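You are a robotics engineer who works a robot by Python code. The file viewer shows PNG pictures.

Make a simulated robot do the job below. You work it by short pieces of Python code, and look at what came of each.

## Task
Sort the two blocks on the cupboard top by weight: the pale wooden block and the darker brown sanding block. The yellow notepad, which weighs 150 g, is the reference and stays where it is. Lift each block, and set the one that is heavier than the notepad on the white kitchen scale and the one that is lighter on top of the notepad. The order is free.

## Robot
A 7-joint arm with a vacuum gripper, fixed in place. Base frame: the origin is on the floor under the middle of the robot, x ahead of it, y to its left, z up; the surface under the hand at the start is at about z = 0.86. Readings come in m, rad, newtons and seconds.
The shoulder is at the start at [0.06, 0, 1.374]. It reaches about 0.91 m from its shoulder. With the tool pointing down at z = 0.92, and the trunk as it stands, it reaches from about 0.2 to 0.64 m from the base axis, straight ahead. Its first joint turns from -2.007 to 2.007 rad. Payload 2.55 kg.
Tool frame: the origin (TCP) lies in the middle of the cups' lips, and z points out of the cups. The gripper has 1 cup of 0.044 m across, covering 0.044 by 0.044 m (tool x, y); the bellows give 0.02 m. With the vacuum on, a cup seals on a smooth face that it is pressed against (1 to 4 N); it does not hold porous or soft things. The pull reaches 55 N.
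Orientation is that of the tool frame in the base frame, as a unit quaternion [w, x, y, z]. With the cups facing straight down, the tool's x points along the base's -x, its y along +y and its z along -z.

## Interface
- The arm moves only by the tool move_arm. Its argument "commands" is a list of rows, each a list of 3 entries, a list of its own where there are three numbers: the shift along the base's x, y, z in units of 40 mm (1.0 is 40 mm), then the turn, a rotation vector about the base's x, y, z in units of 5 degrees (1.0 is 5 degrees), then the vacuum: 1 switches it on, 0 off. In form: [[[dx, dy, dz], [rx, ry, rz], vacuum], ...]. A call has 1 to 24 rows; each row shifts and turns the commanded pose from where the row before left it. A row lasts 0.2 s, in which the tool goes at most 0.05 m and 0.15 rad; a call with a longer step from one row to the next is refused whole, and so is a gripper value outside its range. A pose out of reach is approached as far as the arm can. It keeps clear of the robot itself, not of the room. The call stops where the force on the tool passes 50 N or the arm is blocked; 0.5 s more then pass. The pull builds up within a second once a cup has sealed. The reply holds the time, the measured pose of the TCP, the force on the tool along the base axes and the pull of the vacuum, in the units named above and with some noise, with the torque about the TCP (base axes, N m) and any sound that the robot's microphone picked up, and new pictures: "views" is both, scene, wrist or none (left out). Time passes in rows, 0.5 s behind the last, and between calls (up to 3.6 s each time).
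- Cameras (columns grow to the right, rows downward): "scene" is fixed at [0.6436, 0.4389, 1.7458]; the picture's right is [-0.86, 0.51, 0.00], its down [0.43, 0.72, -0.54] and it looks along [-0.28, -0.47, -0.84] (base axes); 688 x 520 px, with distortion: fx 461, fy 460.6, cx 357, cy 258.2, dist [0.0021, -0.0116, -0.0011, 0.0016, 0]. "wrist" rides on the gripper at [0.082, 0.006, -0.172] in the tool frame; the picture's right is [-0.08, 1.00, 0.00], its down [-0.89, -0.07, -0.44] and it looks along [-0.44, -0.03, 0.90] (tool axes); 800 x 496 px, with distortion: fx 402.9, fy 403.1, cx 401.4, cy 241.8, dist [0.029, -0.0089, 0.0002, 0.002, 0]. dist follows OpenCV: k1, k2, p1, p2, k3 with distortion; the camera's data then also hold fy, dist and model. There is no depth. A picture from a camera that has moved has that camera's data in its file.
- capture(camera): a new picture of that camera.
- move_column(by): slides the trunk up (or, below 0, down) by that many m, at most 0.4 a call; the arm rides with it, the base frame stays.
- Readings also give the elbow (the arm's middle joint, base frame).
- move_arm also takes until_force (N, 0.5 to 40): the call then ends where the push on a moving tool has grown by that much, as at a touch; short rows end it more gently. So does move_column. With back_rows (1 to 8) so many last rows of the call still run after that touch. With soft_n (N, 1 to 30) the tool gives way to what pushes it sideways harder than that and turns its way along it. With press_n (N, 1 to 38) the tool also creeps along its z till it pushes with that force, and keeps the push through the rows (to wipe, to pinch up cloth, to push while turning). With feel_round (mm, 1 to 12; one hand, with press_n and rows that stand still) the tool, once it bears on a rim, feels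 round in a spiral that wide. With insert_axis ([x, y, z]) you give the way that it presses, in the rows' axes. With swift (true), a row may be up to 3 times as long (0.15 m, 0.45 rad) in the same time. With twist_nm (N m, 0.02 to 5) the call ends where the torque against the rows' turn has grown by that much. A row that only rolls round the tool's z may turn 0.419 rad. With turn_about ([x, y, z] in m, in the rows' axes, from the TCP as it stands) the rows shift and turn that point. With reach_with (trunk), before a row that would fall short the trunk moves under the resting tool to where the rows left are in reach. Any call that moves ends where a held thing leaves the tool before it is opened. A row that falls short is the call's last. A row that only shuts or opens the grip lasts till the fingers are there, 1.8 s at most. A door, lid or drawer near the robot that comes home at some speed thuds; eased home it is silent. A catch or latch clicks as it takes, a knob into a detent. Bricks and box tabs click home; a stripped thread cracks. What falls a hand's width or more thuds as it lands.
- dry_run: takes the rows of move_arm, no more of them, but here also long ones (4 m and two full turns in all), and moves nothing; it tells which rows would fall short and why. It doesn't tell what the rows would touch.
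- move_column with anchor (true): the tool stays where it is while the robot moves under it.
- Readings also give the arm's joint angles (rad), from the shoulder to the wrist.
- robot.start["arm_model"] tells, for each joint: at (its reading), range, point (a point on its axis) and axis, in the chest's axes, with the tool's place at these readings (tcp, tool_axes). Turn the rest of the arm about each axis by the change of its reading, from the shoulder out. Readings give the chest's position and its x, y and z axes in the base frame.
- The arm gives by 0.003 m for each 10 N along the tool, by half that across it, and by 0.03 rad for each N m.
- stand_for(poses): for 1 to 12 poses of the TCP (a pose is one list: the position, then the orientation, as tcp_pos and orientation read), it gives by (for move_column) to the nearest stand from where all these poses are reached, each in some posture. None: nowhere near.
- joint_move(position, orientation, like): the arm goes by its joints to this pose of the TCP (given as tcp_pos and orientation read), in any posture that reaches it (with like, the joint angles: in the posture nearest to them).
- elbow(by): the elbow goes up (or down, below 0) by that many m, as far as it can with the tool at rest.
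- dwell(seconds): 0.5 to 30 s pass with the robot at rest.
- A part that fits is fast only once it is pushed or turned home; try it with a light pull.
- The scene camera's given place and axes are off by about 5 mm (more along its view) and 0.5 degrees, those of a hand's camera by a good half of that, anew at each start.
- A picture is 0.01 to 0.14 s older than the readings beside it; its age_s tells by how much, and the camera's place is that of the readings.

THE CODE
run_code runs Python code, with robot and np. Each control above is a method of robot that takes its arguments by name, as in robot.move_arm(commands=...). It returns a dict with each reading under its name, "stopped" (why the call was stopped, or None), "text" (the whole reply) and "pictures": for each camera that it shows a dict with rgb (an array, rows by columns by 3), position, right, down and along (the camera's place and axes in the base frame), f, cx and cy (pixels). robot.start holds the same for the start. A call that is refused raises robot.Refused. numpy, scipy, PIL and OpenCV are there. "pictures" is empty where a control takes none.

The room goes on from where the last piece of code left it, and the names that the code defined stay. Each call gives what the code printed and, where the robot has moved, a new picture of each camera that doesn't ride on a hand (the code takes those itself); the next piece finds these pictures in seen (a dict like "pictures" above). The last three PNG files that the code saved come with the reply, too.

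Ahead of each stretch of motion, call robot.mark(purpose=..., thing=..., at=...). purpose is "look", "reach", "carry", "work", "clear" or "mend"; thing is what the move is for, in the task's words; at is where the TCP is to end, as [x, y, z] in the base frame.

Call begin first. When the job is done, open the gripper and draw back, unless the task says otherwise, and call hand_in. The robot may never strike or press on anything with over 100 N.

Request:
begin()

```text
The code runs in /workdir/runs/start0.
t: 0.0
tcp_pos: [0.3963, 0.0373, 1.1386]
orientation: [0.0, 0.0, 1.0, -0.001]
wrist_force: [0.2, 0.3, 0.4]
torque: [-0.01, -0.02, -0.02]
pull: 0.0
joint angles: [-0.108, 0.291, 0.082, 2.194, 0.0, 0.576, 0.108]
elbow: [0.1916, 0.0138, 1.6576]
trunk travel left (down, up): [-0.926, 0.064]
chest position: [0.0014, 0.0015, 1.374]
chest axes: [[1.0, 0.0, -0.0006], [0.0, 1.0, -0.0012], [0.0006, 0.0012, 1.0]]
at 0 s; pictures: scene
```

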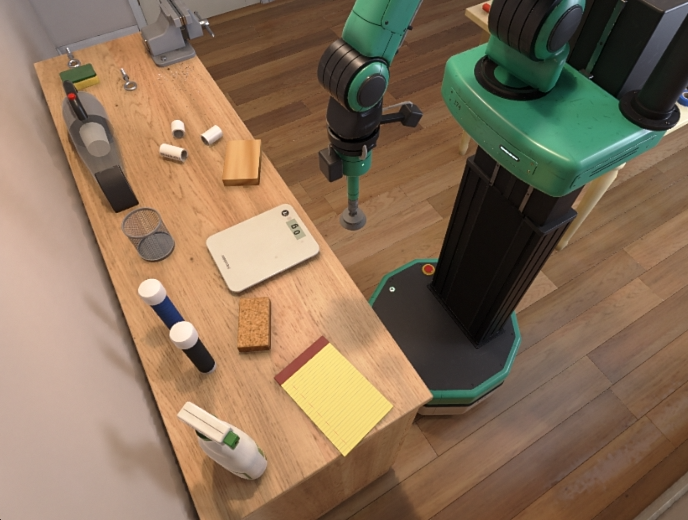

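```python
from PIL import Image
import cv2
print(robot.start.keys())
print(robot.start['text'])
print(robot.start['arm_model'])
s=robot.capture(camera='scene'); w=robot.capture(camera='wrist')
print(s['text']); print(w['text'])
S=s['pictures']['scene']; W=w['pictures']['wrist']
print({k:v for k,v in S.items() if k!='rgb'})
print({k:v for k,v in W.items() if k!='rgb'})
Image.fromarray(W['rgb']).save('w0.png')
Image.fromarray(S['rgb']).crop((170,110,430,470)).resize((1040,1440),Image.LANCZOS).save('s0.png')
```

```text
dict_keys(['stopped', 'text', 't', 'tcp_pos', 'orientation', 'wrist_force', 'torque', 'pull', 'joint angles', 'elbow', 'trunk travel left (down, up)', 'chest position', 'chest axes', 'pictures', 'arm_model'])
t: 0.0
tcp_pos: [0.3963, 0.0373, 1.1386]
orientation: [0.0, 0.0, 1.0, -0.001]
wrist_force: [0.2, 0.3, 0.4]
torque: [-0.01, -0.02, -0.02]
pull: 0.0
joint angles: [-0.108, 0.291, 0.082, 2.194, 0.0, 0.576, 0.108]
elbow: [0.1916, 0.0138, 1.6576]
trunk travel left (down, up): [-0.926, 0.064]
chest position: [0.0014, 0.0015, 1.374]
chest axes: [[1.0, 0.0, -0.0006], [0.0, 1.0, -0.0012], [0.0006, 0.0012, 1.0]]
{'at': [-0.10804, 0.2913, 0.08221, 2.19301, 0.00035, 0.57509, 0.10786], 'range': [[-1.95477, 1.95477], [-0.31416, 2.70526], [-0.45379, 1.65806], [0.03491, 2.56563], [-2.86234, 2.86234], [-2.00713, 0.95993], [-3.00197, 3.00197]], 'point': [[0.0593, -0.0016, -0.0997], [0.0592, -0.0017, 0.0003], [0.1039, 0.003, 0.1505], [0.1939, 0.0126, 0.2836], [0.2784, 0.0219, 0.2182], [0.3948, 0.0347, 0.0378], [0.3949, 0.0348, -0.0322]], 'axis': [[0.0006, 0.0012, -1.0], [-0.1079, 0.9942, 0.0012], [-0.1079, 0.9942, 0.0012], [-0.1079, 0.9942, 0.0012], [0.5412, 0.0597, -0.8388], [-0.1076, 0.9942, 0.0013], [0.0005, 0.0014, -1.0]], 'slides': [False, False, False, False, False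, False, False], 'tcp': [0.395, 0.0351, -0.2352], 'tool_axes': [[-1.0, 0.0, -0.0005], [0.0, 1.0, 0.0014], [0.0005, 0.0014, -1.0]]}
taken
taken
{'position': array([0.6436, 0.4389, 1.7458]), 'right': array([-0.8606,  0.5093,  0.    ]), 'down': array([ 0.4286,  0.7242, -0.5403]), 'along': array([-0.2752, -0.465 , -0.8415]), 'f': 461.0, 'cx': 357.0, 'cy': 258.2, 'fy': 460.6, 'dist': array([ 0.0021, -0.0116, -0.0011,  0.0016,  0.    ]), 'model': 'radial', 'age_s': 0.046}
{'position': array([0.3142, 0.0443, 1.3096]), 'right': array([ 0.0783,  0.997 , -0.0018]), 'down': array([ 0.8927, -0.0692,  0.4454]), 'along': array([ 0.4439, -0.0364, -0.8953]), 'f': 402.9, 'cx': 401.4, 'cy': 241.8, 'fy': 403.1, 'dist': array([ 0.029 , -0.0089,  0.0002,  0.002 ,  0.    ]), 'model': 'radial', 'age_s': 0.042}
at 0 s; pictures: w0.png, s0.png
```

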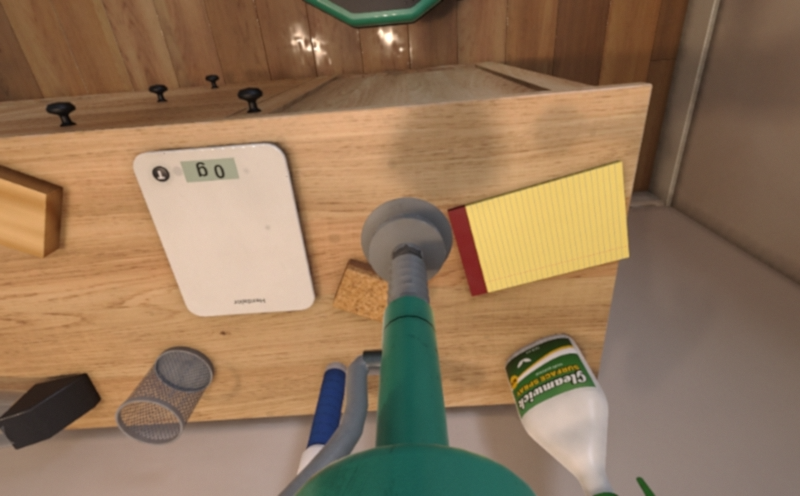

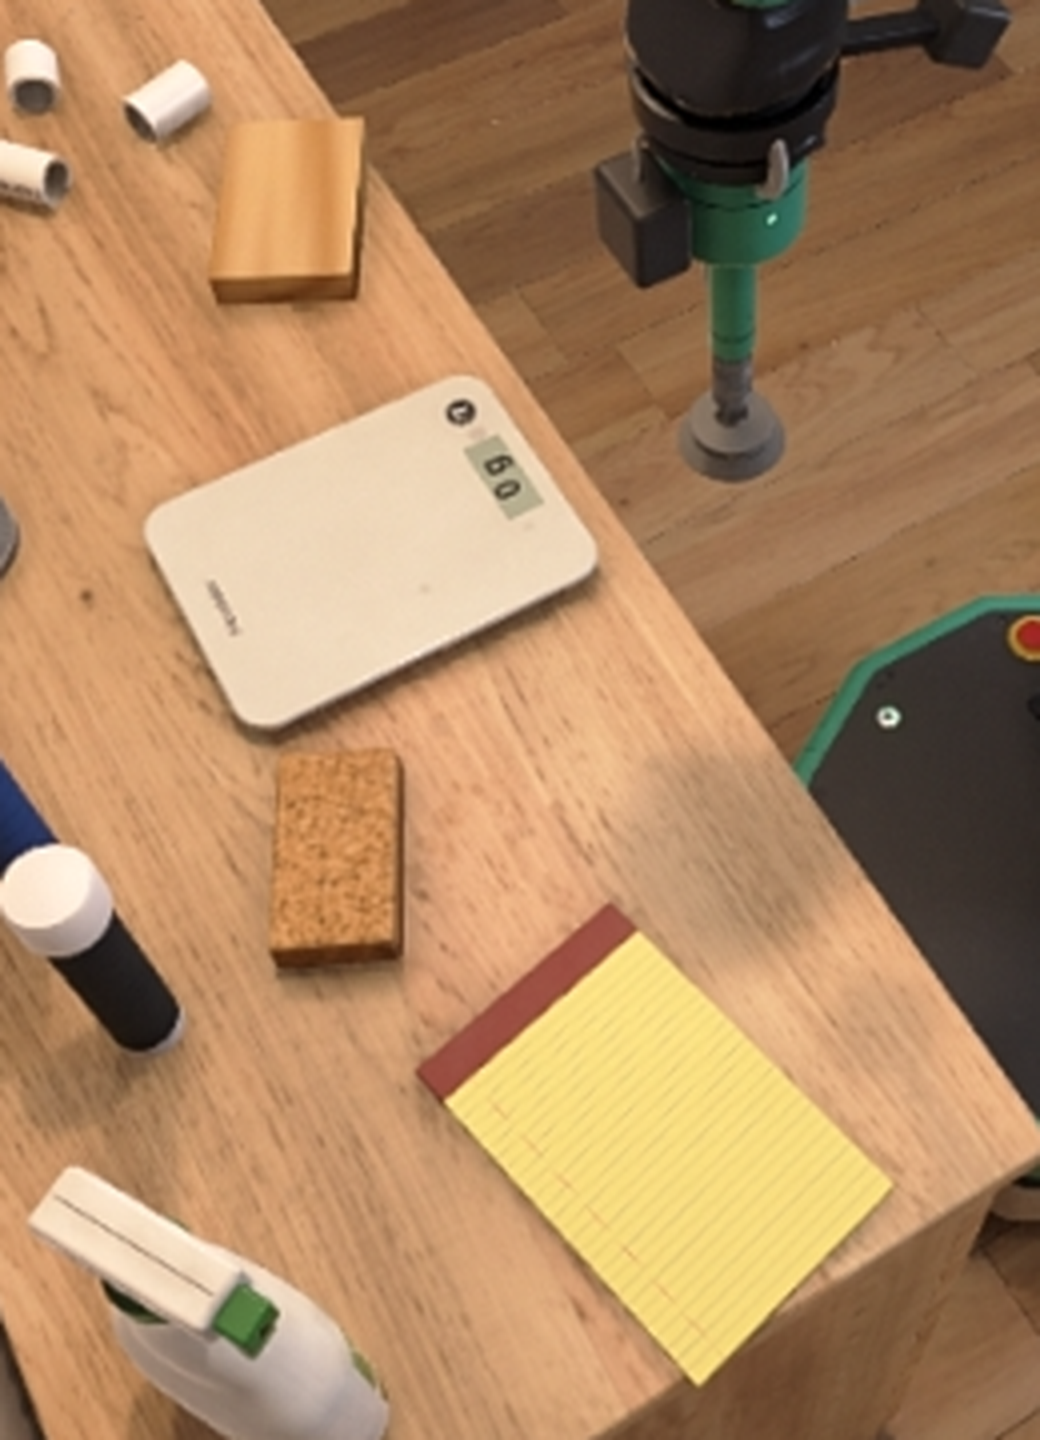

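```python
def avg(cam,n=6):
    ps=[robot.capture(camera=cam)['pictures'][cam] for _ in range(n)]
    P=dict(ps[-1]); P['rgb']=np.mean([p['rgb'].astype(float) for p in ps],0).astype(np.uint8); return P
def ray(P,u,v):
    K=np.array([[P['f'],0,P['cx']],[0,P['fy'],P['cy']],[0,0,1]])
    x,y=cv2.undistortPoints(np.array([[[u,v]]],float),K,np.array(P['dist']))[0,0]
    d=x*np.array(P['right'])+y*np.array(P['down'])+np.array(P['along']); return np.array(P['position']),d/np.linalg.norm(d)
def onz(P,u,v,z):
    o,d=ray(P,u,v); return o+d*(z-o[2])/d[2]
def tri(*obs):
    A=np.zeros((3,3));b=np.zeros(3);rs=[ray(*o) for o in obs]
    for o,d in rs:
        M=np.eye(3)-np.outer(d,d);A+=M;b+=M@o
    p=np.linalg.solve(A,b); return p,[float(np.linalg.norm(np.cross(p-o,d))) for o,d in rs]
def proj(P,p):
    q=np.array(p)-P['position']; c=np.array([q@P['right'],q@P['down'],q@P['along']])
    K=np.array([[P['f'],0,P['cx']],[0,P['fy'],P['cy']],[0,0,1]])
    return cv2.projectPoints(c[None],np.zeros(3),np.zeros(3),K,np.array(P['dist']))[0][0,0]
def zoom(P,box,k,name=None):
    im=Image.fromarray(P['rgb']).crop(box).resize(((box[2]-box[0])*k,(box[3]-box[1])*k),Image.BICUBIC)
    if name: im.save(name)
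    return im
S0=avg('scene');W0=avg('wrist')
im=Image.new('RGB',(1400,800)); im.paste(zoom(S0,(210,125,280,205),10),(0,0)); im.paste(zoom(S0,(220,285,290,365),10),(700,0)); im.save('a.png')
im=Image.new('RGB',(1440,880)); im.paste(zoom(W0,(0,155,80,265),8),(0,0)); im.paste(zoom(W0,(320,240,420,340),8),(640,0)); im.save('b.png')
```

```text
at 0 s; pictures: a.png, b.png
```

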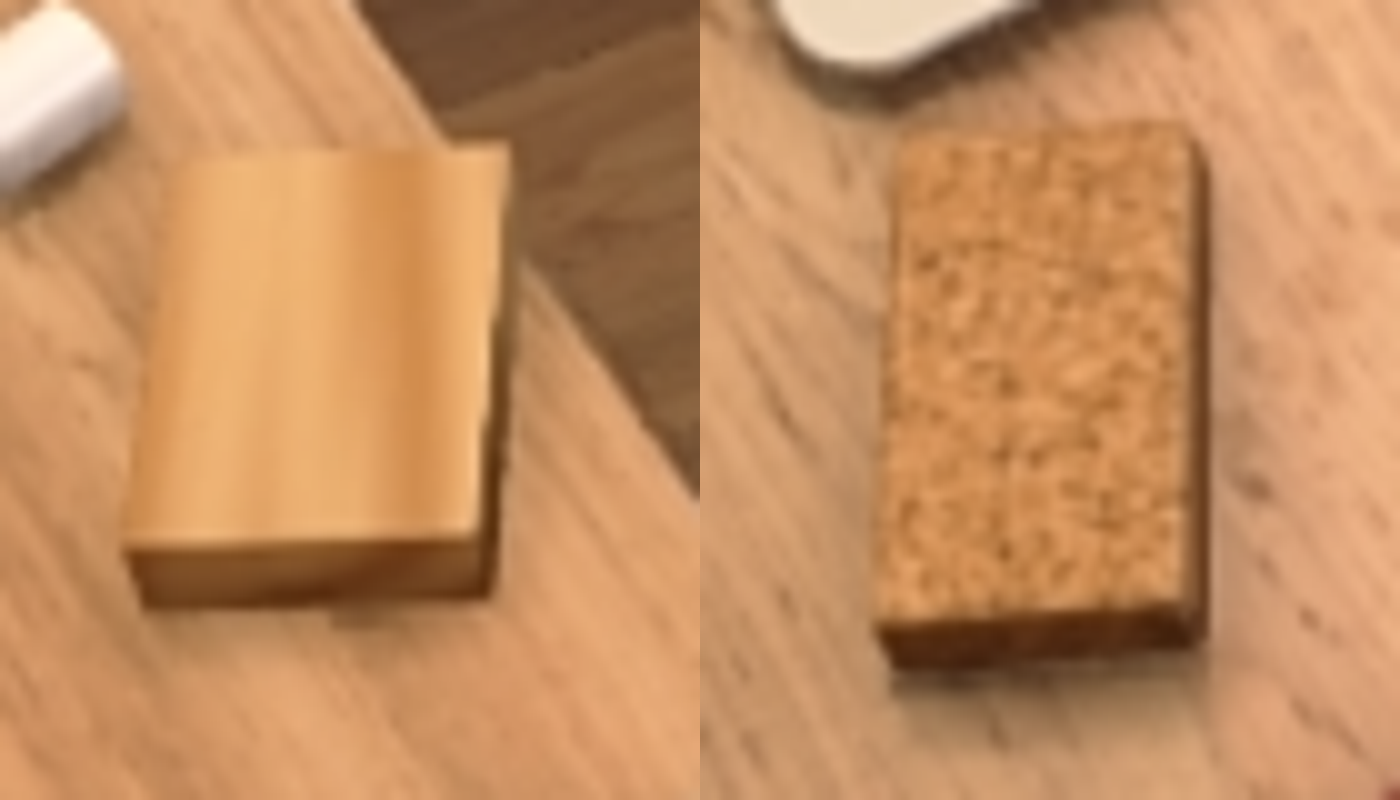

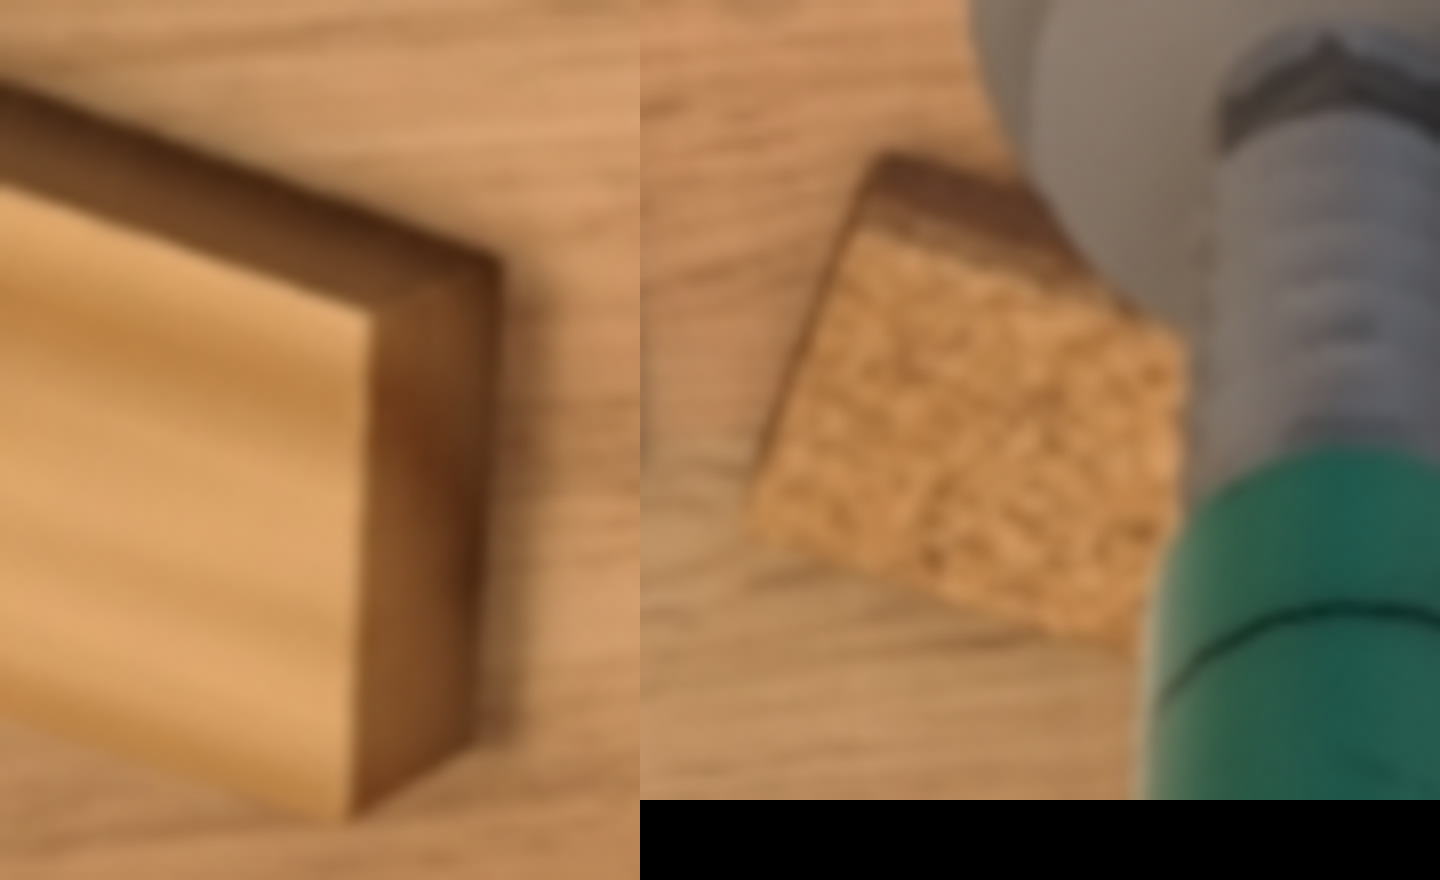

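```python
np.set_printoptions(precision=4,suppress=True)
def px(x,y,x0,y0,k,ox=0): return (x0+(x-ox)/k-0.5,y0+y/k-0.5)
sa=lambda x,y:px(x,y,210,125,10); sb=lambda x,y:px(x,y,220,285,10,700)
wa=lambda x,y:px(x,y,0,155,8); wb=lambda x,y:px(x,y,320,240,8,640)
s4=lambda x,y:px(x,y,170,110,4)
for n,a,b in [('wood top near',sa(476,535),wa(372,317)),('wood top far',sa(122,548),wa(347,825)),('wood bot near',sa(493,597),wa(503,260)),('wood bot far',sa(142,610),wa(480,740)),
 ('cork top near',sb(1187,122),wb(858,228)),('cork top far',sb(902,135),wb(745,528)),
 ('pad red near',s4(611,902),(447.5,209.5)),('pad red far',s4(417,1072),(472,296)),('pad near',s4(893,1186),(622,162)),('pad far',s4(699,1386),(629,257)),
 ('table corner',(432,397),(651,84)),('scale btn',s4(460,412),(161,174)),('scale spot',s4(425,588),(267,227))]:
    print(n,*tri((S0,*a),(W0,*b)))
```

```text
wood top near [ 0.4478 -0.4005  0.8462] [0.003623510747410995, 0.0036235107474110436]
wood top far [ 0.5296 -0.4401  0.8502] [0.003045871649564402, 0.0030458716495643003]
wood bot near [ 0.4475 -0.4     0.8217] [0.0043482865949962075, 0.004348286594996197]
wood bot far [ 0.5296 -0.4429  0.8213] [0.004736651477859672, 0.0047366514778596925]
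cork top near [ 0.5684 -0.051   0.8694] [0.0066091218397212464, 0.006609121839721352]
cork top far [ 0.6226 -0.0775  0.8714] [0.006790917790801904, 0.0067909177908017865]
pad red near [0.5061 0.0793 0.8549] [0.00774307079015246, 0.007743070790152428]
pad red far [0.6325 0.1096 0.8559] [0.006264254377574931, 0.0062642543775751]
pad near [0.4607 0.2748 0.8632] [0.0065219815347688954, 0.006521981534768835]
pad far [0.5843 0.3046 0.8612] [0.005814145130347197, 0.005814145130347202]
table corner [0.383  0.2963 0.852 ] [0.006928705928532478, 0.006928705928532457]
scale btn [ 0.4351 -0.2569  0.8474] [0.006252575722807636, 0.006252575722807539]
scale spot [ 0.5093 -0.1441  0.8568] [0.006553408453265215, 0.00655340845326503]
at 0 s; pictures: none, as the robot has not moved
```

```python
from PIL import ImageDraw
tcp=np.array(robot.start['tcp_pos'])
def over(P,box,k,pts):
    im=zoom(P,box,k);d=ImageDraw.Draw(im)
    for p in pts:
        u,v=proj(P,p);x=(u+.5-box[0])*k;y=(v+.5-box[1])*k;d.ellipse((x-2,y-2,x+2,y+2),fill='red')
    return im
circ=[tcp+0.022*np.array([np.cos(a),np.sin(a),0]) for a in np.linspace(0,6.28,30)]+[tcp]
im=Image.new('RGB',(1440,720)); im.paste(over(S0,(322,188,382,248),12,circ),(0,0)); im.paste(over(W0,(347,180,467,300),6,circ),(720,0)); im.save('a.png')
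print(proj(S0,tcp),proj(W0,tcp))
zoom(S0,(265,325,445,465),8,'b.png'); zoom(W0,(430,70,670,310),5,'c.png')
```

```text
[361.9989 216.826 ] [400.8848 236.7275]
at 0 s; pictures: a.png, b.png, c.png
```

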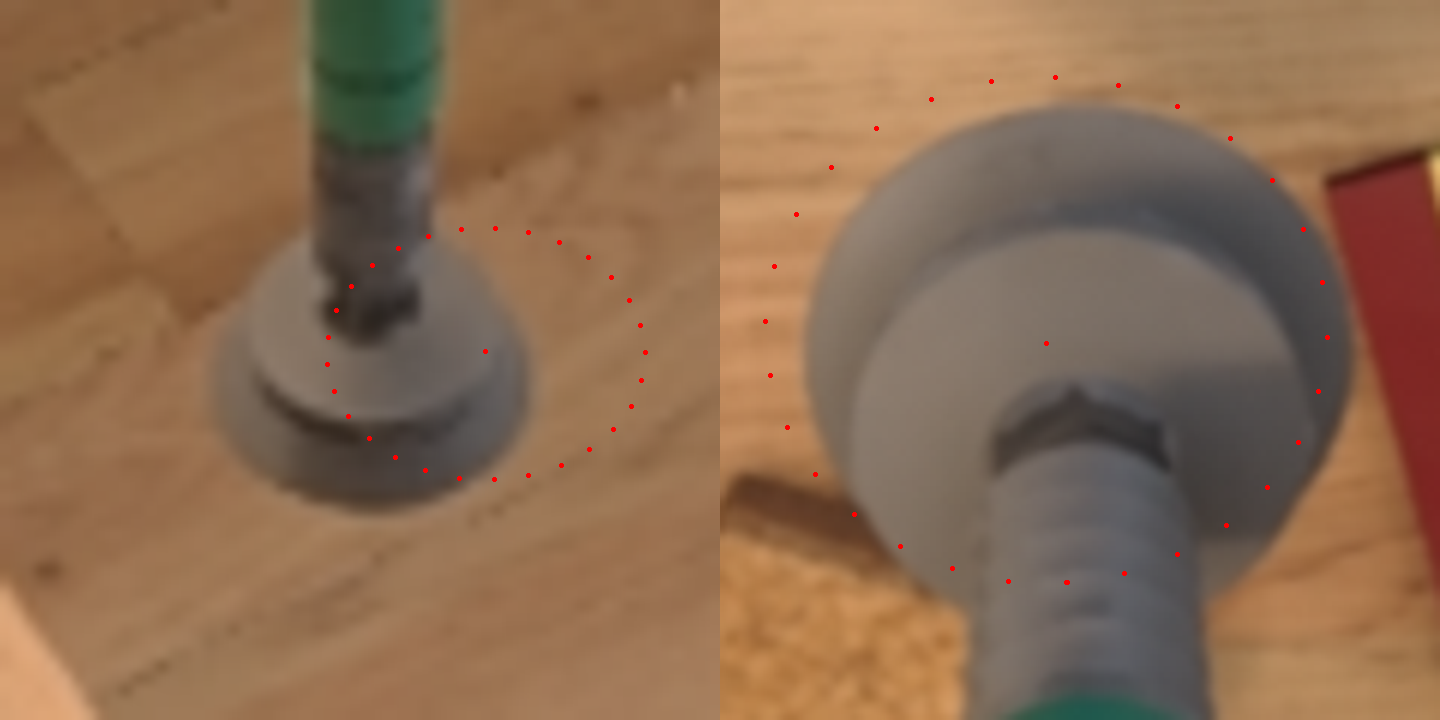

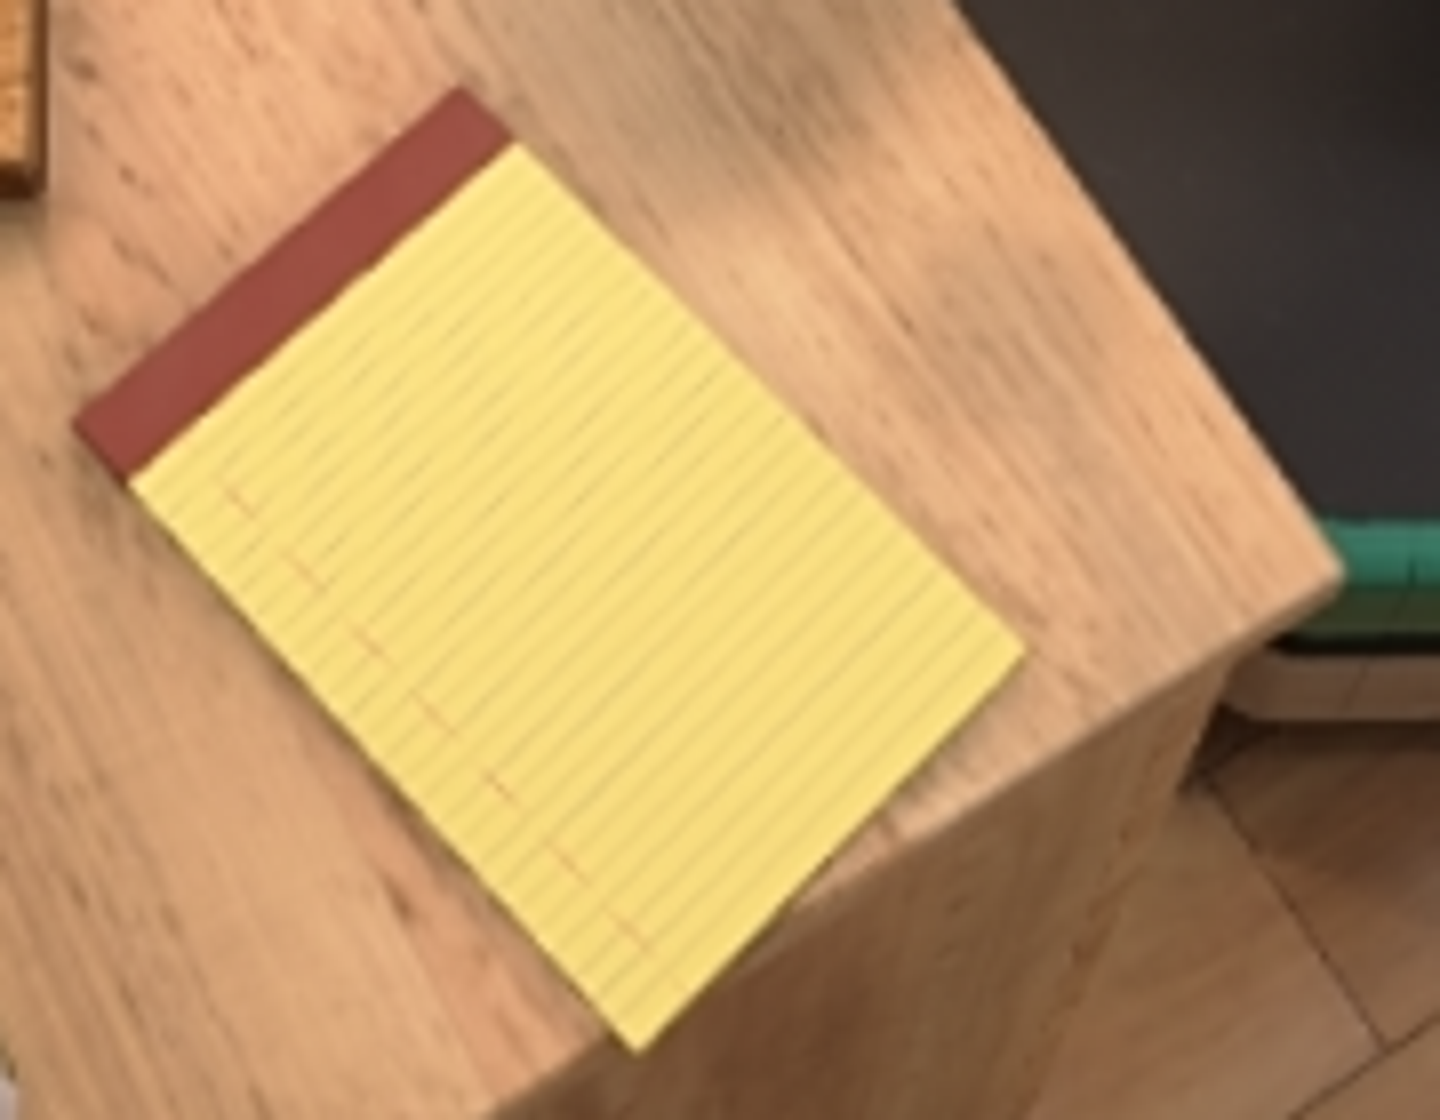

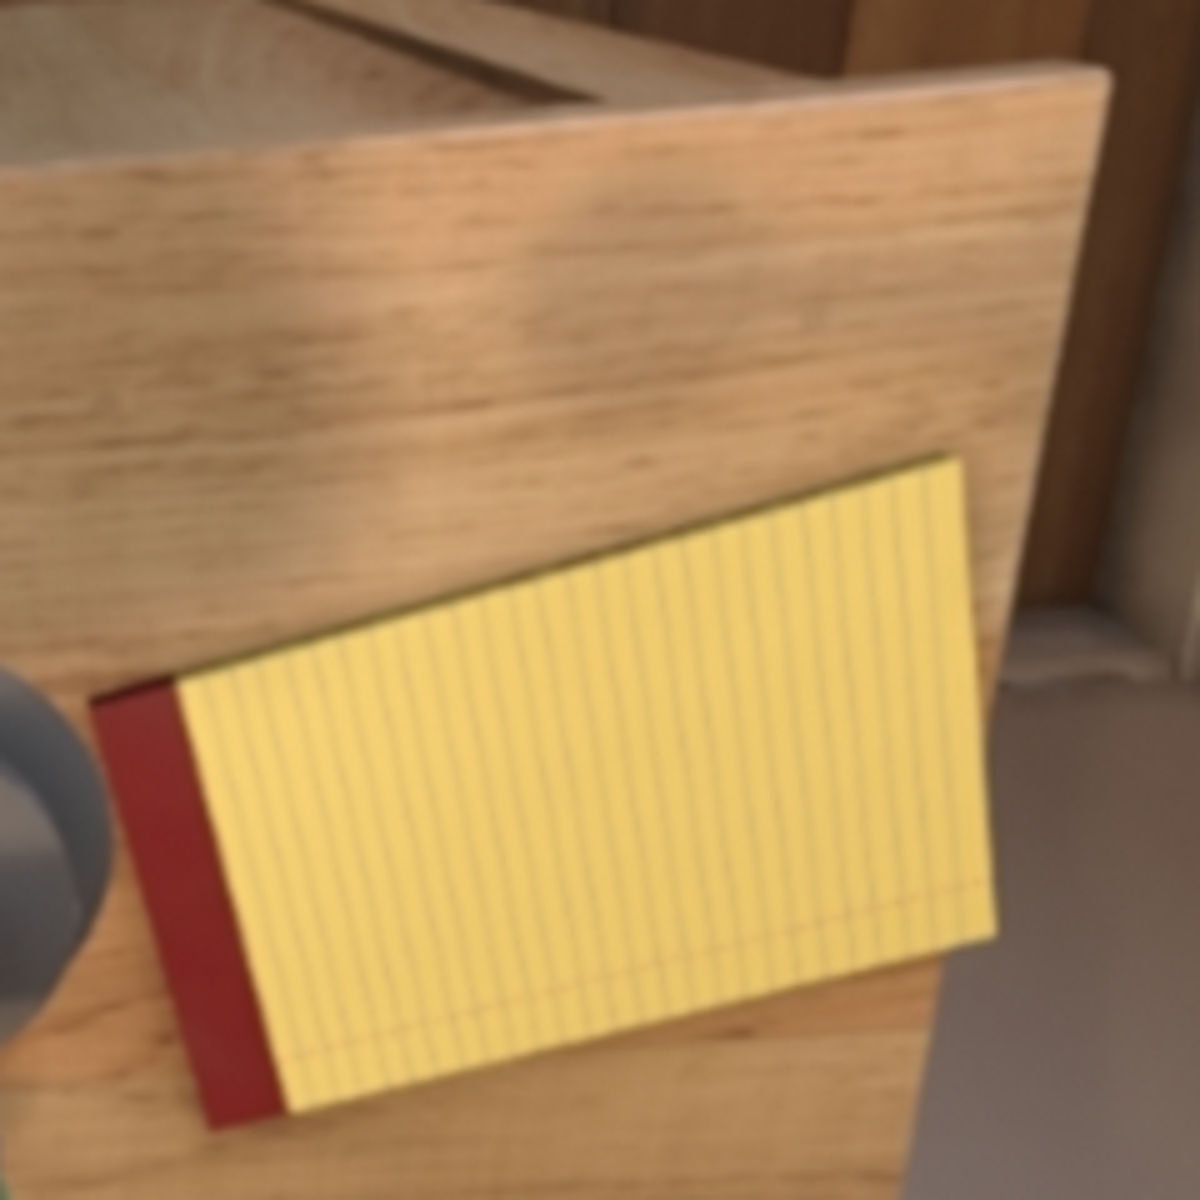

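```python
from scipy.optimize import least_squares
from scipy.spatial.transform import Rotation as Rot
sp=lambda x,y:px(x,y,265,325,8); wp=lambda x,y:px(x,y,430,70,5)
def adj(P,c):
    R=np.array([P['right'],P['down'],P['along']]).T
    R2=R@Rot.from_rotvec(c[3:6]).as_matrix()
    Q=dict(P);Q['position']=P['position']+R@c[:3];Q['right'],Q['down'],Q['along']=R2.T;return Q
# z-groups: 0 table,1 pad,2 scale,3 wood,4 cork
F=[('wtn',sa(476,535),wa(372,317),3,.6),('wtf',sa(122,548),wa(347,825),3,.6),('wbn',sa(493,597),wa(503,260),0,.7),('wbf',sa(142,610),wa(480,740),0,.7),
('ctn',sb(1187,122),wb(858,228),4,1),('ctf',sb(902,135),wb(745,528),4,1),
('prn',sp(461,85),wp(90,708),1,.6),('prf',sp(72,422),wp(209,1133),1,.6),('pyn',sp(518,142),wp(178,685),1,.5),('pyf',sp(129,484),wp(289,1114),1,.5),('pn',sp(1025,650),wp(962,457),1,.5),('pf',sp(637,1054),wp(997,935),1,.5),
('tc',sp(1345,567),wp(1110,76),0,1),('btn',s4(460,412),(160.7,173.5),2,1),('spot',s4(425,588),(267,227),2,1),('knot',s4(86,597),(223,333),0,1)]
cupS=proj(S0,tcp)+np.array([370-486,383-353])/12; cupW=proj(W0,tcp)+np.array([1079-1046,22])/6
def res(x):
    A=adj(S0,x[:6]);B=adj(W0,x[6:12]);z=x[12:17];r=[]
    for i,(n,a,b,g,s) in enumerate(F):
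        p=[*x[17+2*i:19+2*i],z[g]]; r+=list((proj(A,p)-a)/s)+list((proj(B,p)-b)/s)
    r+=list((proj(A,tcp)-cupS)/.7)+list((proj(B,tcp)-cupW)/1.5)
    r+=list(x[:3]/[.005,.005,.01])+list(x[3:6]/.009)+list(x[6:9]/.003)+list(x[9:12]/.005)
    return np.array(r)
x0=np.r_[np.zeros(12),[.86,.865,.88,.89,.89],np.concatenate([onz(S0,*f[1],.87)[:2] for f in F])]
sol=least_squares(res,x0,x_scale=.01);x=sol.x
print(x[:6],x[6:12],x[12:17],sol.cost); print(sol.fun.round(1))
print(np.sqrt(np.diag(np.linalg.inv(sol.jac.T@sol.jac)))[:21])
cS,cW=x[:6],x[6:12];Z=x[12:17];SA=adj(S0,cS);WA=adj(W0,cW)
def quad(P,pts,z):
    q=np.array([onz(P,*p,z) for p in pts]);e=np.roll(q,-1,0)-q
    print(q,'\n c',q.mean(0),'len',np.linalg.norm(e,axis=1),'ang',np.degrees(np.arctan2(e[:,1],e[:,0])));return q
qw=quad(SA,[sa(476,535),sa(122,548),sa(183,153),sa(510,143)],Z[3])
qc=quad(SA,[sb(1187,122),sb(902,135),sb(877,622),sb(1180,600)],Z[4])
qp=quad(SA,[sp(461,85),sp(72,422),sp(637,1054),sp(1025,650)],Z[1])
qs=quad(SA,[s4(472,363),s4(132,520),s4(252,736),s4(608,562)],Z[2])
print('btn',onz(SA,*s4(460,412),Z[2]),'disp',onz(SA,*s4(466,448),Z[2]),onz(SA,*s4(512,520),Z[2]))
print('blue base',onz(WA,335,370,Z[0]),'black base',onz(SA,206,366,Z[0]),'spray base',onz(SA,252,465,Z[0]))
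for z in (1,1.03,1.06,1.09,1.12): print(z,onz(SA,150,288,z),onz(SA,183,332,z),onz(SA,205,420,z))
```

```text
[ 0.0054 -0.0034  0.0061  0.001   0.0128  0.0045] [-0.0022 -0.0016 -0.0026  0.0007 -0.0013 -0.001 ] [0.8588 0.8663 0.8777 0.8849 0.886 ] 5.79938079480736
[-0.2 -0.4  0.1 -0.1 -0.1 -0.4  0.1 -0.  -0.6  0.3  0.  -0.3  0.7  0.7
 -0.3  0.4  0.3 -0.2  0.   0.2  0.3  0.6 -0.4  0.   0.   0.1 -0.  -0.
 -0.  -0.3  0.2  0.1 -0.5  0.2  0.  -0.3 -0.4 -0.1  0.2 -0.2  0.6  0.3
 -0.3  0.2 -0.  -0.4  0.2  0.2 -0.6  0.1  0.1 -0.2  0.2  0.2 -0.1  0.1
  0.1  0.1 -0.1  0.   0.1 -0.  -0.   0.1  0.5 -0.4 -0.2 -0.   1.1 -0.7
  0.6  0.1  1.4  0.5 -0.7 -0.5 -0.9  0.1 -0.3 -0.2]
[0.0035 0.0033 0.0084 0.0044 0.0044 0.0045 0.001  0.001  0.0022 0.0038
 0.0037 0.0039 0.0051 0.0047 0.0056 0.0052 0.0049 0.0022 0.006  0.0029
 0.0066]
[[ 0.4337 -0.3625  0.8849]
 [ 0.5108 -0.4035  0.8849]
 [ 0.4437 -0.5259  0.8849]
 [ 0.3679 -0.4852  0.8849]] 
 c [ 0.439  -0.4443  0.8849] len [0.0873 0.1396 0.086  0.1392] ang [ -27.9596 -118.7562  151.7641   61.7781]
[[ 0.5533 -0.0449  0.886 ]
 [ 0.6057 -0.0727  0.886 ]
 [ 0.6532  0.0246  0.886 ]
 [ 0.6002  0.0511  0.886 ]] 
 c [ 0.6031 -0.0105  0.886 ] len [0.0593 0.1083 0.0592 0.1068] ang [ -27.9632   63.9813  153.4796 -116.0588]
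[[0.4952 0.0811 0.8663]
 [0.6184 0.1095 0.8663]
 [0.5736 0.3032 0.8663]
 [0.4509 0.2739 0.8663]] 
 c [0.5345 0.1919 0.8663] len [0.1264 0.1989 0.1262 0.1979] ang [  12.9709  103.022  -166.5567  -77.0559]
[[ 0.399  -0.2654  0.8777]
 [ 0.6178 -0.2608  0.8777]
 [ 0.6142 -0.0954  0.8777]
 [ 0.3984 -0.0959  0.8777]] 
 c [ 0.5073 -0.1794  0.8777] len [0.2189 0.1654 0.2158 0.1696] ang [   1.2162   91.26   -179.881   -89.7882]
btn [ 0.422  -0.2352  0.8777] disp [ 0.431  -0.2093  0.8777] [ 0.4315 -0.1494  0.8777]
blue base [ 0.7396 -0.0918  0.8588] black base [0.7228 0.0173 0.8588] spray base [0.7199 0.2305 0.8588]
1 [ 0.7425 -0.1085  1.    ] [0.7206 0.0061 1.    ] [0.7424 0.166  1.    ]
1.03 [ 0.7382 -0.0865  1.03  ] [0.7172 0.0235 1.03  ] [0.7381 0.1769 1.03  ]
1.06 [ 0.7338 -0.0645  1.06  ] [0.7137 0.0409 1.06  ] [0.7338 0.1878 1.06  ]
1.09 [ 0.7295 -0.0425  1.09  ] [0.7103 0.0583 1.09  ] [0.7295 0.1988 1.09  ]
1.12 [ 0.7252 -0.0205  1.12  ] [0.7069 0.0757 1.12  ] [0.7252 0.2097 1.12  ]
at 0 s; pictures: none, as the robot has not moved
```

```python
q0=[0,0,1,0]
poses=[[0.603,-0.0105,0.872],[0.439,-0.444,0.872],[0.532,0.197,0.88],[0.53,-0.179,0.89],[0.439,-0.444,1.0],[0.603,-0.0105,1.0]]
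print(robot.stand_for(poses=[p+q0 for p in poses])['text'])
for p in poses[:3]:
    print(robot.dry_run(commands=[[list((np.array(p)-tcp)/.04),[0,0,0],0]])['text'])
```

```text
by: None
every row is in reach
every row is in reach
every row is in reach
at 0 s; pictures: scene
```

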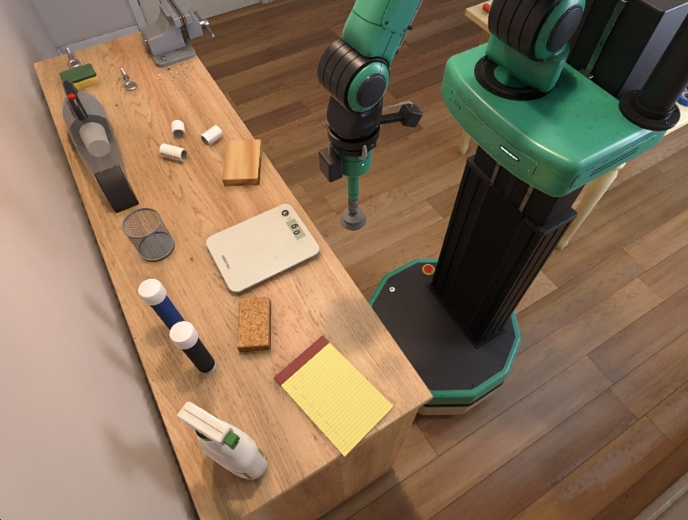

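```python
for p in poses:
    print(p,robot.stand_for(poses=[p+q0])['text'],'|',robot.dry_run(commands=[[list((np.array(p)-tcp)/.04),[0,0,0],0]])['text'])
way=[tcp,[.603,-.0105,.93],[.603,-.0105,.872],[.603,-.0105,.95],[.532,.197,.95],[.532,.197,.88],[.532,.197,.98],[.439,-.444,.95],[.439,-.444,.868],[.439,-.444,.96],[.53,-.179,.96],[.53,-.179,.89],[.5,-.179,1.05]]
way=np.array(way)
print(robot.dry_run(commands=[[list(d/.04),[0,0,0],0] for d in np.diff(way,axis=0)])['text'])
```

```text
[0.603, -0.0105, 0.872] by: -0.2 | every row is in reach
[0.439, -0.444, 0.872] by: -0.1 | every row is in reach
[0.532, 0.197, 0.88] by: -0.2 | every row is in reach
[0.53, -0.179, 0.89] by: -0.2 | every row is in reach
[0.439, -0.444, 1.0] by: 0.0 | every row is in reach
[0.603, -0.0105, 1.0] by: -0.1 | every row is in reach
every row is in reach
at 0 s; pictures: scene
```

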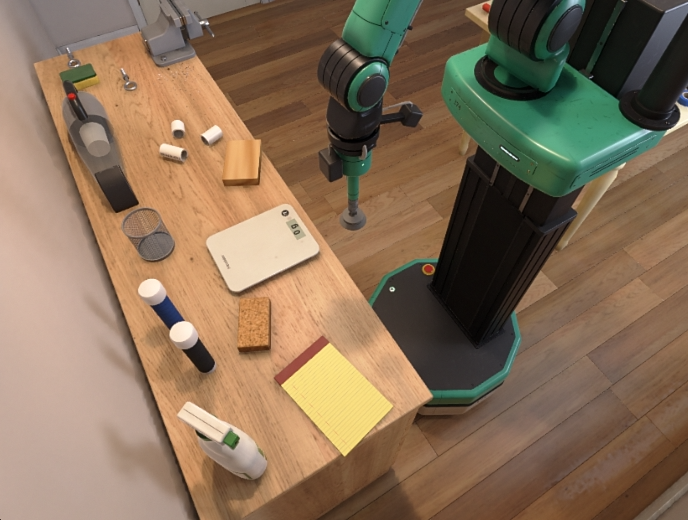

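```python
last=robot.start
def yaw_of(r):
    w_,x_,y_,z_=r['orientation'];R=Rot.from_quat([x_,y_,z_,w_]).as_matrix();return np.degrees(np.arctan2(-R[1,0],-R[0,0]))
def bez(ctrl,dyaw,vac,vmax=.045,yaw_span=(0,1)):
    from math import comb
    c=np.array(ctrl,float);n=len(c)-1;t=np.linspace(0,1,400)[:,None]
    P=sum(comb(n,i)*t**i*(1-t)**(n-i)*c[i] for i in range(n+1))
    s=np.r_[0,np.cumsum(np.linalg.norm(np.diff(P,axis=0),axis=1))];L=s[-1]
    for N in range(2,25):
        k=np.arange(N);v=np.minimum(1,np.minimum(k+.7,N-k-.3)/3);v=v/v.sum()*L
        if v.max()<=vmax and abs(dyaw)*v.max()/L/(yaw_span[1]-yaw_span[0])<8:break
    ss=np.r_[0,np.cumsum(v)];Q=np.array([np.interp(ss,s,P[:,i]) for i in range(3)]).T
    y=np.interp(ss/L,yaw_span,[0,dyaw])
    return [[[float(a) for a in d/.04],[0,0,float(b/5)],vac] for d,b in zip(np.diff(Q,axis=0),np.diff(y))]
still=lambda n,vac:[[[0,0,0],[0,0,0],vac]]*n
tgt=[.439,-.444,.92]
rows=bez([tcp,[.439,-.43,1.03],tgt],-28.5,0)+still(4,0)
dr=robot.dry_run(commands=rows+[[[0,0,-1.3],[0,0,0],0]])['text'];print(len(rows),dr)
if 'every row' in dr:
    robot.mark(purpose='reach',thing='pale wooden block',at=[.439,-.444,.883])
    last=robot.move_arm(commands=rows,views='both');print(last['text']);base1=last
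    W1=avg('wrist',3);S1=avg('scene',3);Image.fromarray(W1['rgb']).resize((1600,992),Image.BICUBIC).save('a.png')
```

```text
19 every row is in reach
t: 4.5
tcp_pos: [0.4384, -0.4462, 0.9191]
orientation: [-0.002, 0.246, 0.969, 0.002]
wrist_force: [-0.5, 0.2, -0.3]
mean force: [0.16, -0.25, -0.07]
torque: [-0.02, 0.0, 0.0]
pull: 0.0
joint angles: [0.867, 1.513, -0.058, 0.803, 0.0, 0.887, -0.37]
elbow: [0.2623, -0.238, 1.3676]
joints allow a turn about the tool's z of: [3.316, -2.618]
trunk travel left (down, up): [-0.926, 0.064]
chest position: [0.0018, -0.0014, 1.3736]
chest axes: [[1.0, 0.0, -0.0009], [0.0, 1.0, 0.0009], [0.0009, -0.0009, 1.0]]
at 4 s; pictures: scene, a.png
```

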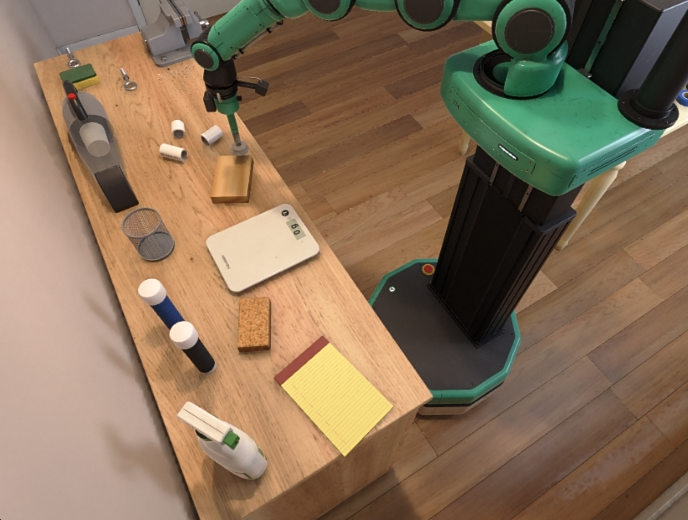

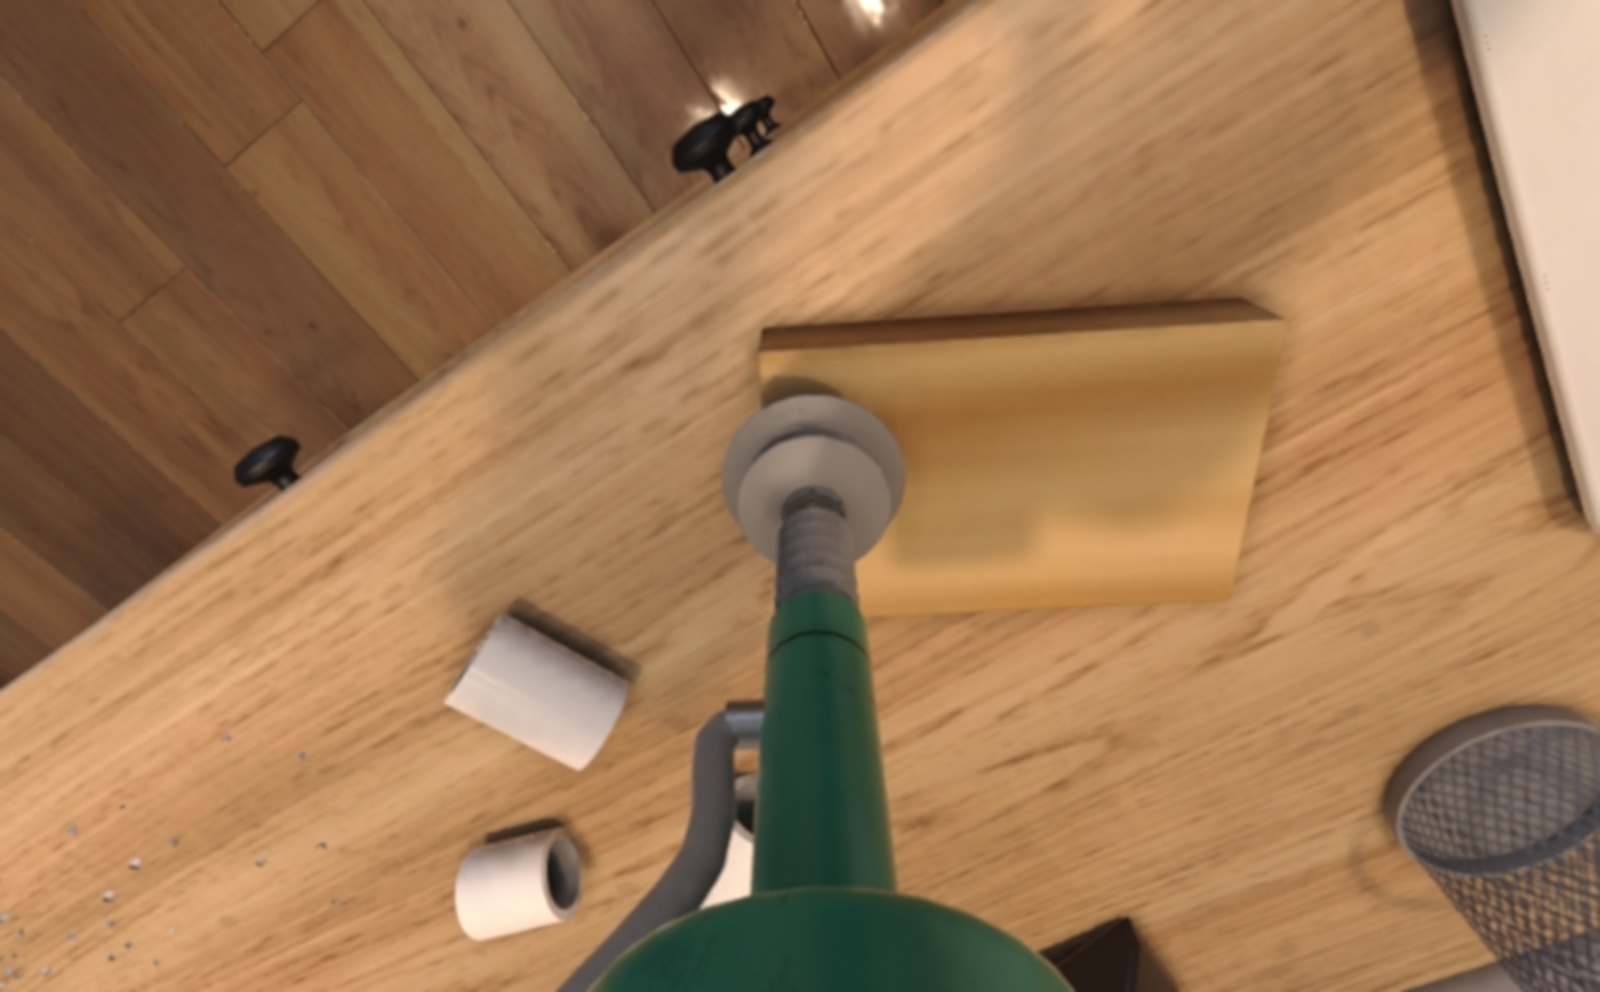

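```python
last=robot.dwell(seconds=1.5);print(last['text']);base1=last
W2=avg('wrist',3);S2=avg('scene',3)
print('wrist diff',np.abs(W2['rgb'].astype(float)-W1['rgb'])[140:320,370:660].mean(),np.abs(W2['rgb'].astype(float)-W1['rgb'])[140:320,370:660].max())
WB=adj(W1,cW);h=lambda x,y:px(x,y,0,0,2)
a,b,c=[onz(WB,*h(*p),Z[3]) for p in [(759,351),(1285,319),(1231,599)]]
print(a,b,c,'centre',(a+c)/2,np.linalg.norm(b-a),np.linalg.norm(c-b),np.degrees(np.arctan2(*(b-a)[[1,0]])))
tcp1=np.array(last['tcp_pos'])
circ=[tcp1+0.022*np.array([np.cos(t),np.sin(t),0]) for t in np.linspace(0,6.28,20)]
over(adj(S2,cS),(190,120,290,220),10,circ+[a,b,c,a+c-b,(a+c)/2]).save('a.png')
Image.fromarray(np.clip(np.abs(S2['rgb'].astype(int)-S0['rgb'])*3,0,255).astype(np.uint8)).save('b.png')
```

```text
t: 6.0
tcp_pos: [0.4383, -0.4462, 0.9191]
orientation: [-0.002, 0.246, 0.969, 0.002]
wrist_force: [0.5, 0.5, -0.9]
mean force: [0.13, 0.08, -0.19]
torque: [-0.02, -0.01, 0.01]
pull: 0.0
joint angles: [0.867, 1.513, -0.058, 0.803, 0.0, 0.887, -0.37]
elbow: [0.2651, -0.2423, 1.3645]
trunk travel left (down, up): [-0.926, 0.064]
chest position: [0.0018, -0.0014, 1.3736]
chest axes: [[1.0, 0.0, -0.0009], [0.0, 1.0, 0.0009], [0.0009, -0.0009, 1.0]]
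wrist diff 4.0087547892720305 16.0
[ 0.4124 -0.4457  0.8849] [ 0.4793 -0.3278  0.8849] [ 0.5551 -0.3694  0.8849] centre [ 0.4837 -0.4075  0.8849] 0.13562784704785205 0.08641942687003665 60.407771018203675
at 6 s; pictures: scene, a.png, b.png
```

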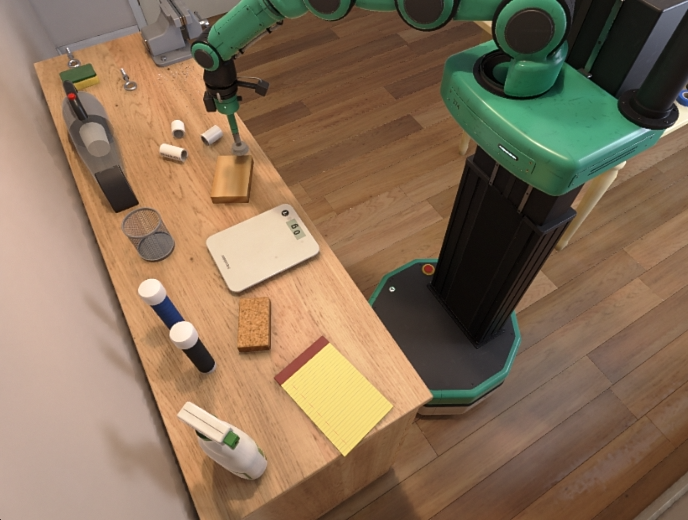

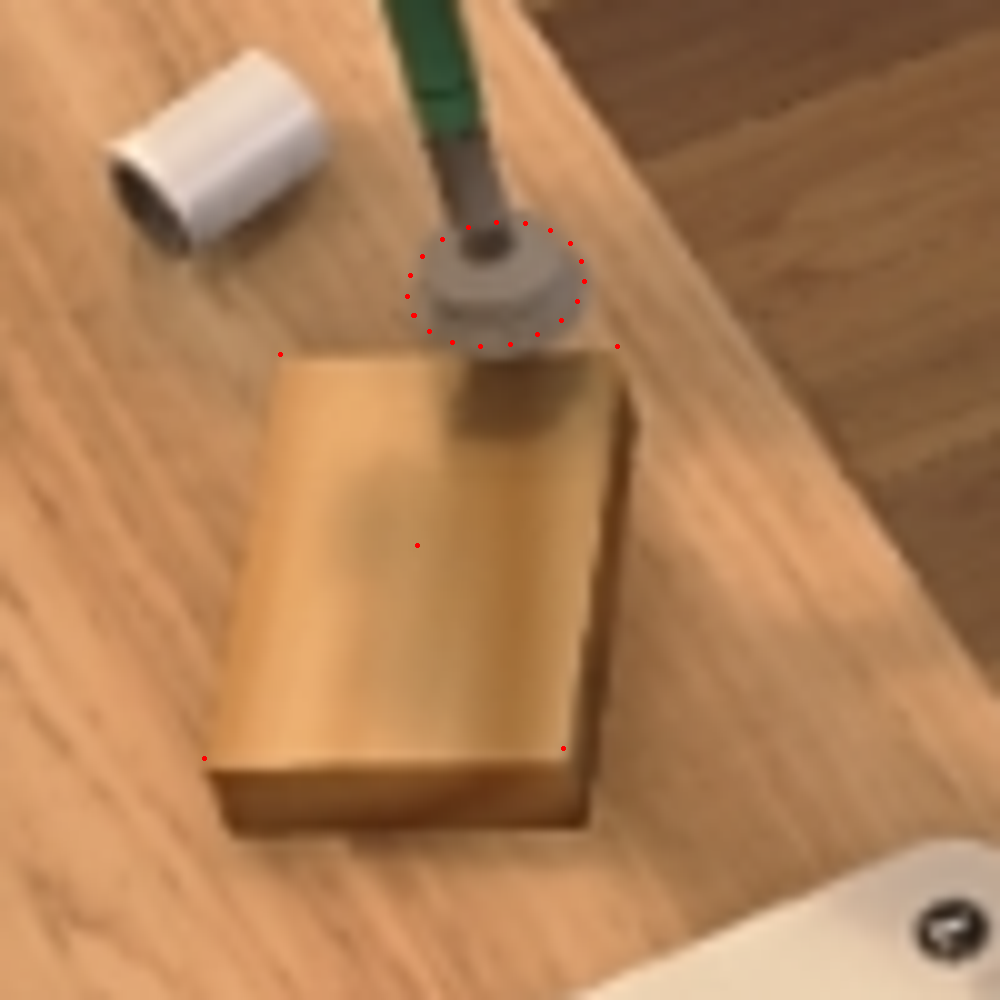

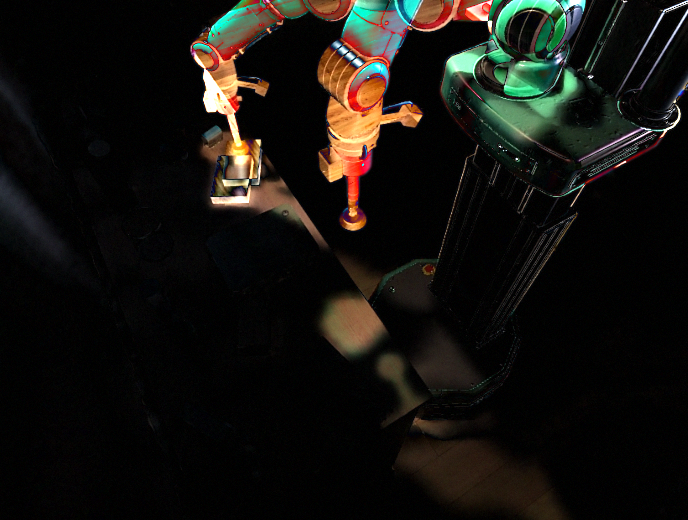

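```python
p=np.array(last['tcp_pos']);tgt=np.array([.484,-.407,.898])
rows=bez([p,[.482,-.409,.917],tgt],0,0,vmax=.03)
down=[[[0,0,-.1],[0,0,0],1]]*7
dr=robot.dry_run(commands=rows+down)['text'];print(dr)
if 'every row' in dr:
    robot.mark(purpose='reach',thing='pale wooden block',at=[.484,-.407,.882])
    last=robot.move_arm(commands=rows,views='both');print(last['text'])
    Sx=last['pictures']['scene'];Image.fromarray(last['pictures']['wrist']['rgb']).save('a.png')
    g=lambda P:cv2.cvtColor(P['rgb'],cv2.COLOR_RGB2GRAY)
    m=cv2.matchTemplate(g(Sx)[170:230,185:275],g(S2)[190:210,205:255],cv2.TM_CCOEFF_NORMED);_,sc,_,loc=cv2.minMaxLoc(m);print(sc,loc)
    if abs(loc[0]-20)<=1 and abs(loc[1]-20)<=1:
        last=robot.move_arm(commands=down,until_force=3,views='wrist');print(last['text'])
        Image.fromarray(last['pictures']['wrist']['rgb']).save('b.png')
```

```text
every row is in reach
t: 7.4
tcp_pos: [0.485, -0.4053, 0.8974]
orientation: [-0.002, 0.246, 0.969, 0.001]
wrist_force: [-0.2, 0.8, 0.6]
torque: [0.01, 0.05, -0.02]
pull: 0.0
joint angles: [0.761, 1.611, -0.077, 0.696, 0.0, 0.915, -0.264]
elbow: [0.2876, -0.2183, 1.3406]
joints allow a turn about the tool's z of: [3.142, -2.618]
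trunk travel left (down, up): [-0.926, 0.064]
chest position: [0.002, -0.0011, 1.3736]
chest axes: [[1.0, 0.0, -0.0011], [0.0, 1.0, 0.0007], [0.0011, -0.0007, 1.0]]
0.9131935238838196 (20, 20)
t: 8.5
tcp_pos: [0.4816, -0.4026, 0.8958]
orientation: [-0.002, 0.246, 0.969, 0.001]
wrist_force: [-0.8, -0.1, -0.8]
torque: [0.03, -0.02, -0.04]
pull: 54.6
joint angles: [0.763, 1.648, -0.087, 0.656, 0.0, 0.932, -0.265]
elbow: [0.2875, -0.215, 1.3298]
joints allow a turn about the tool's z of: [3.142, -2.618]
trunk travel left (down, up): [-0.926, 0.064]
chest position: [-0.0029, 0.0027, 1.3745]
chest axes: [[1.0, 0.0, 0.002], [0.0, 1.0, -0.0019], [-0.002, 0.0019, 1.0]]
stopped in row 3: the force on the tool changed by as much as was asked; the commanded pose now lies on the row's line, as far along as the tool got
at 8 s; pictures: scene, a.png, b.png
```

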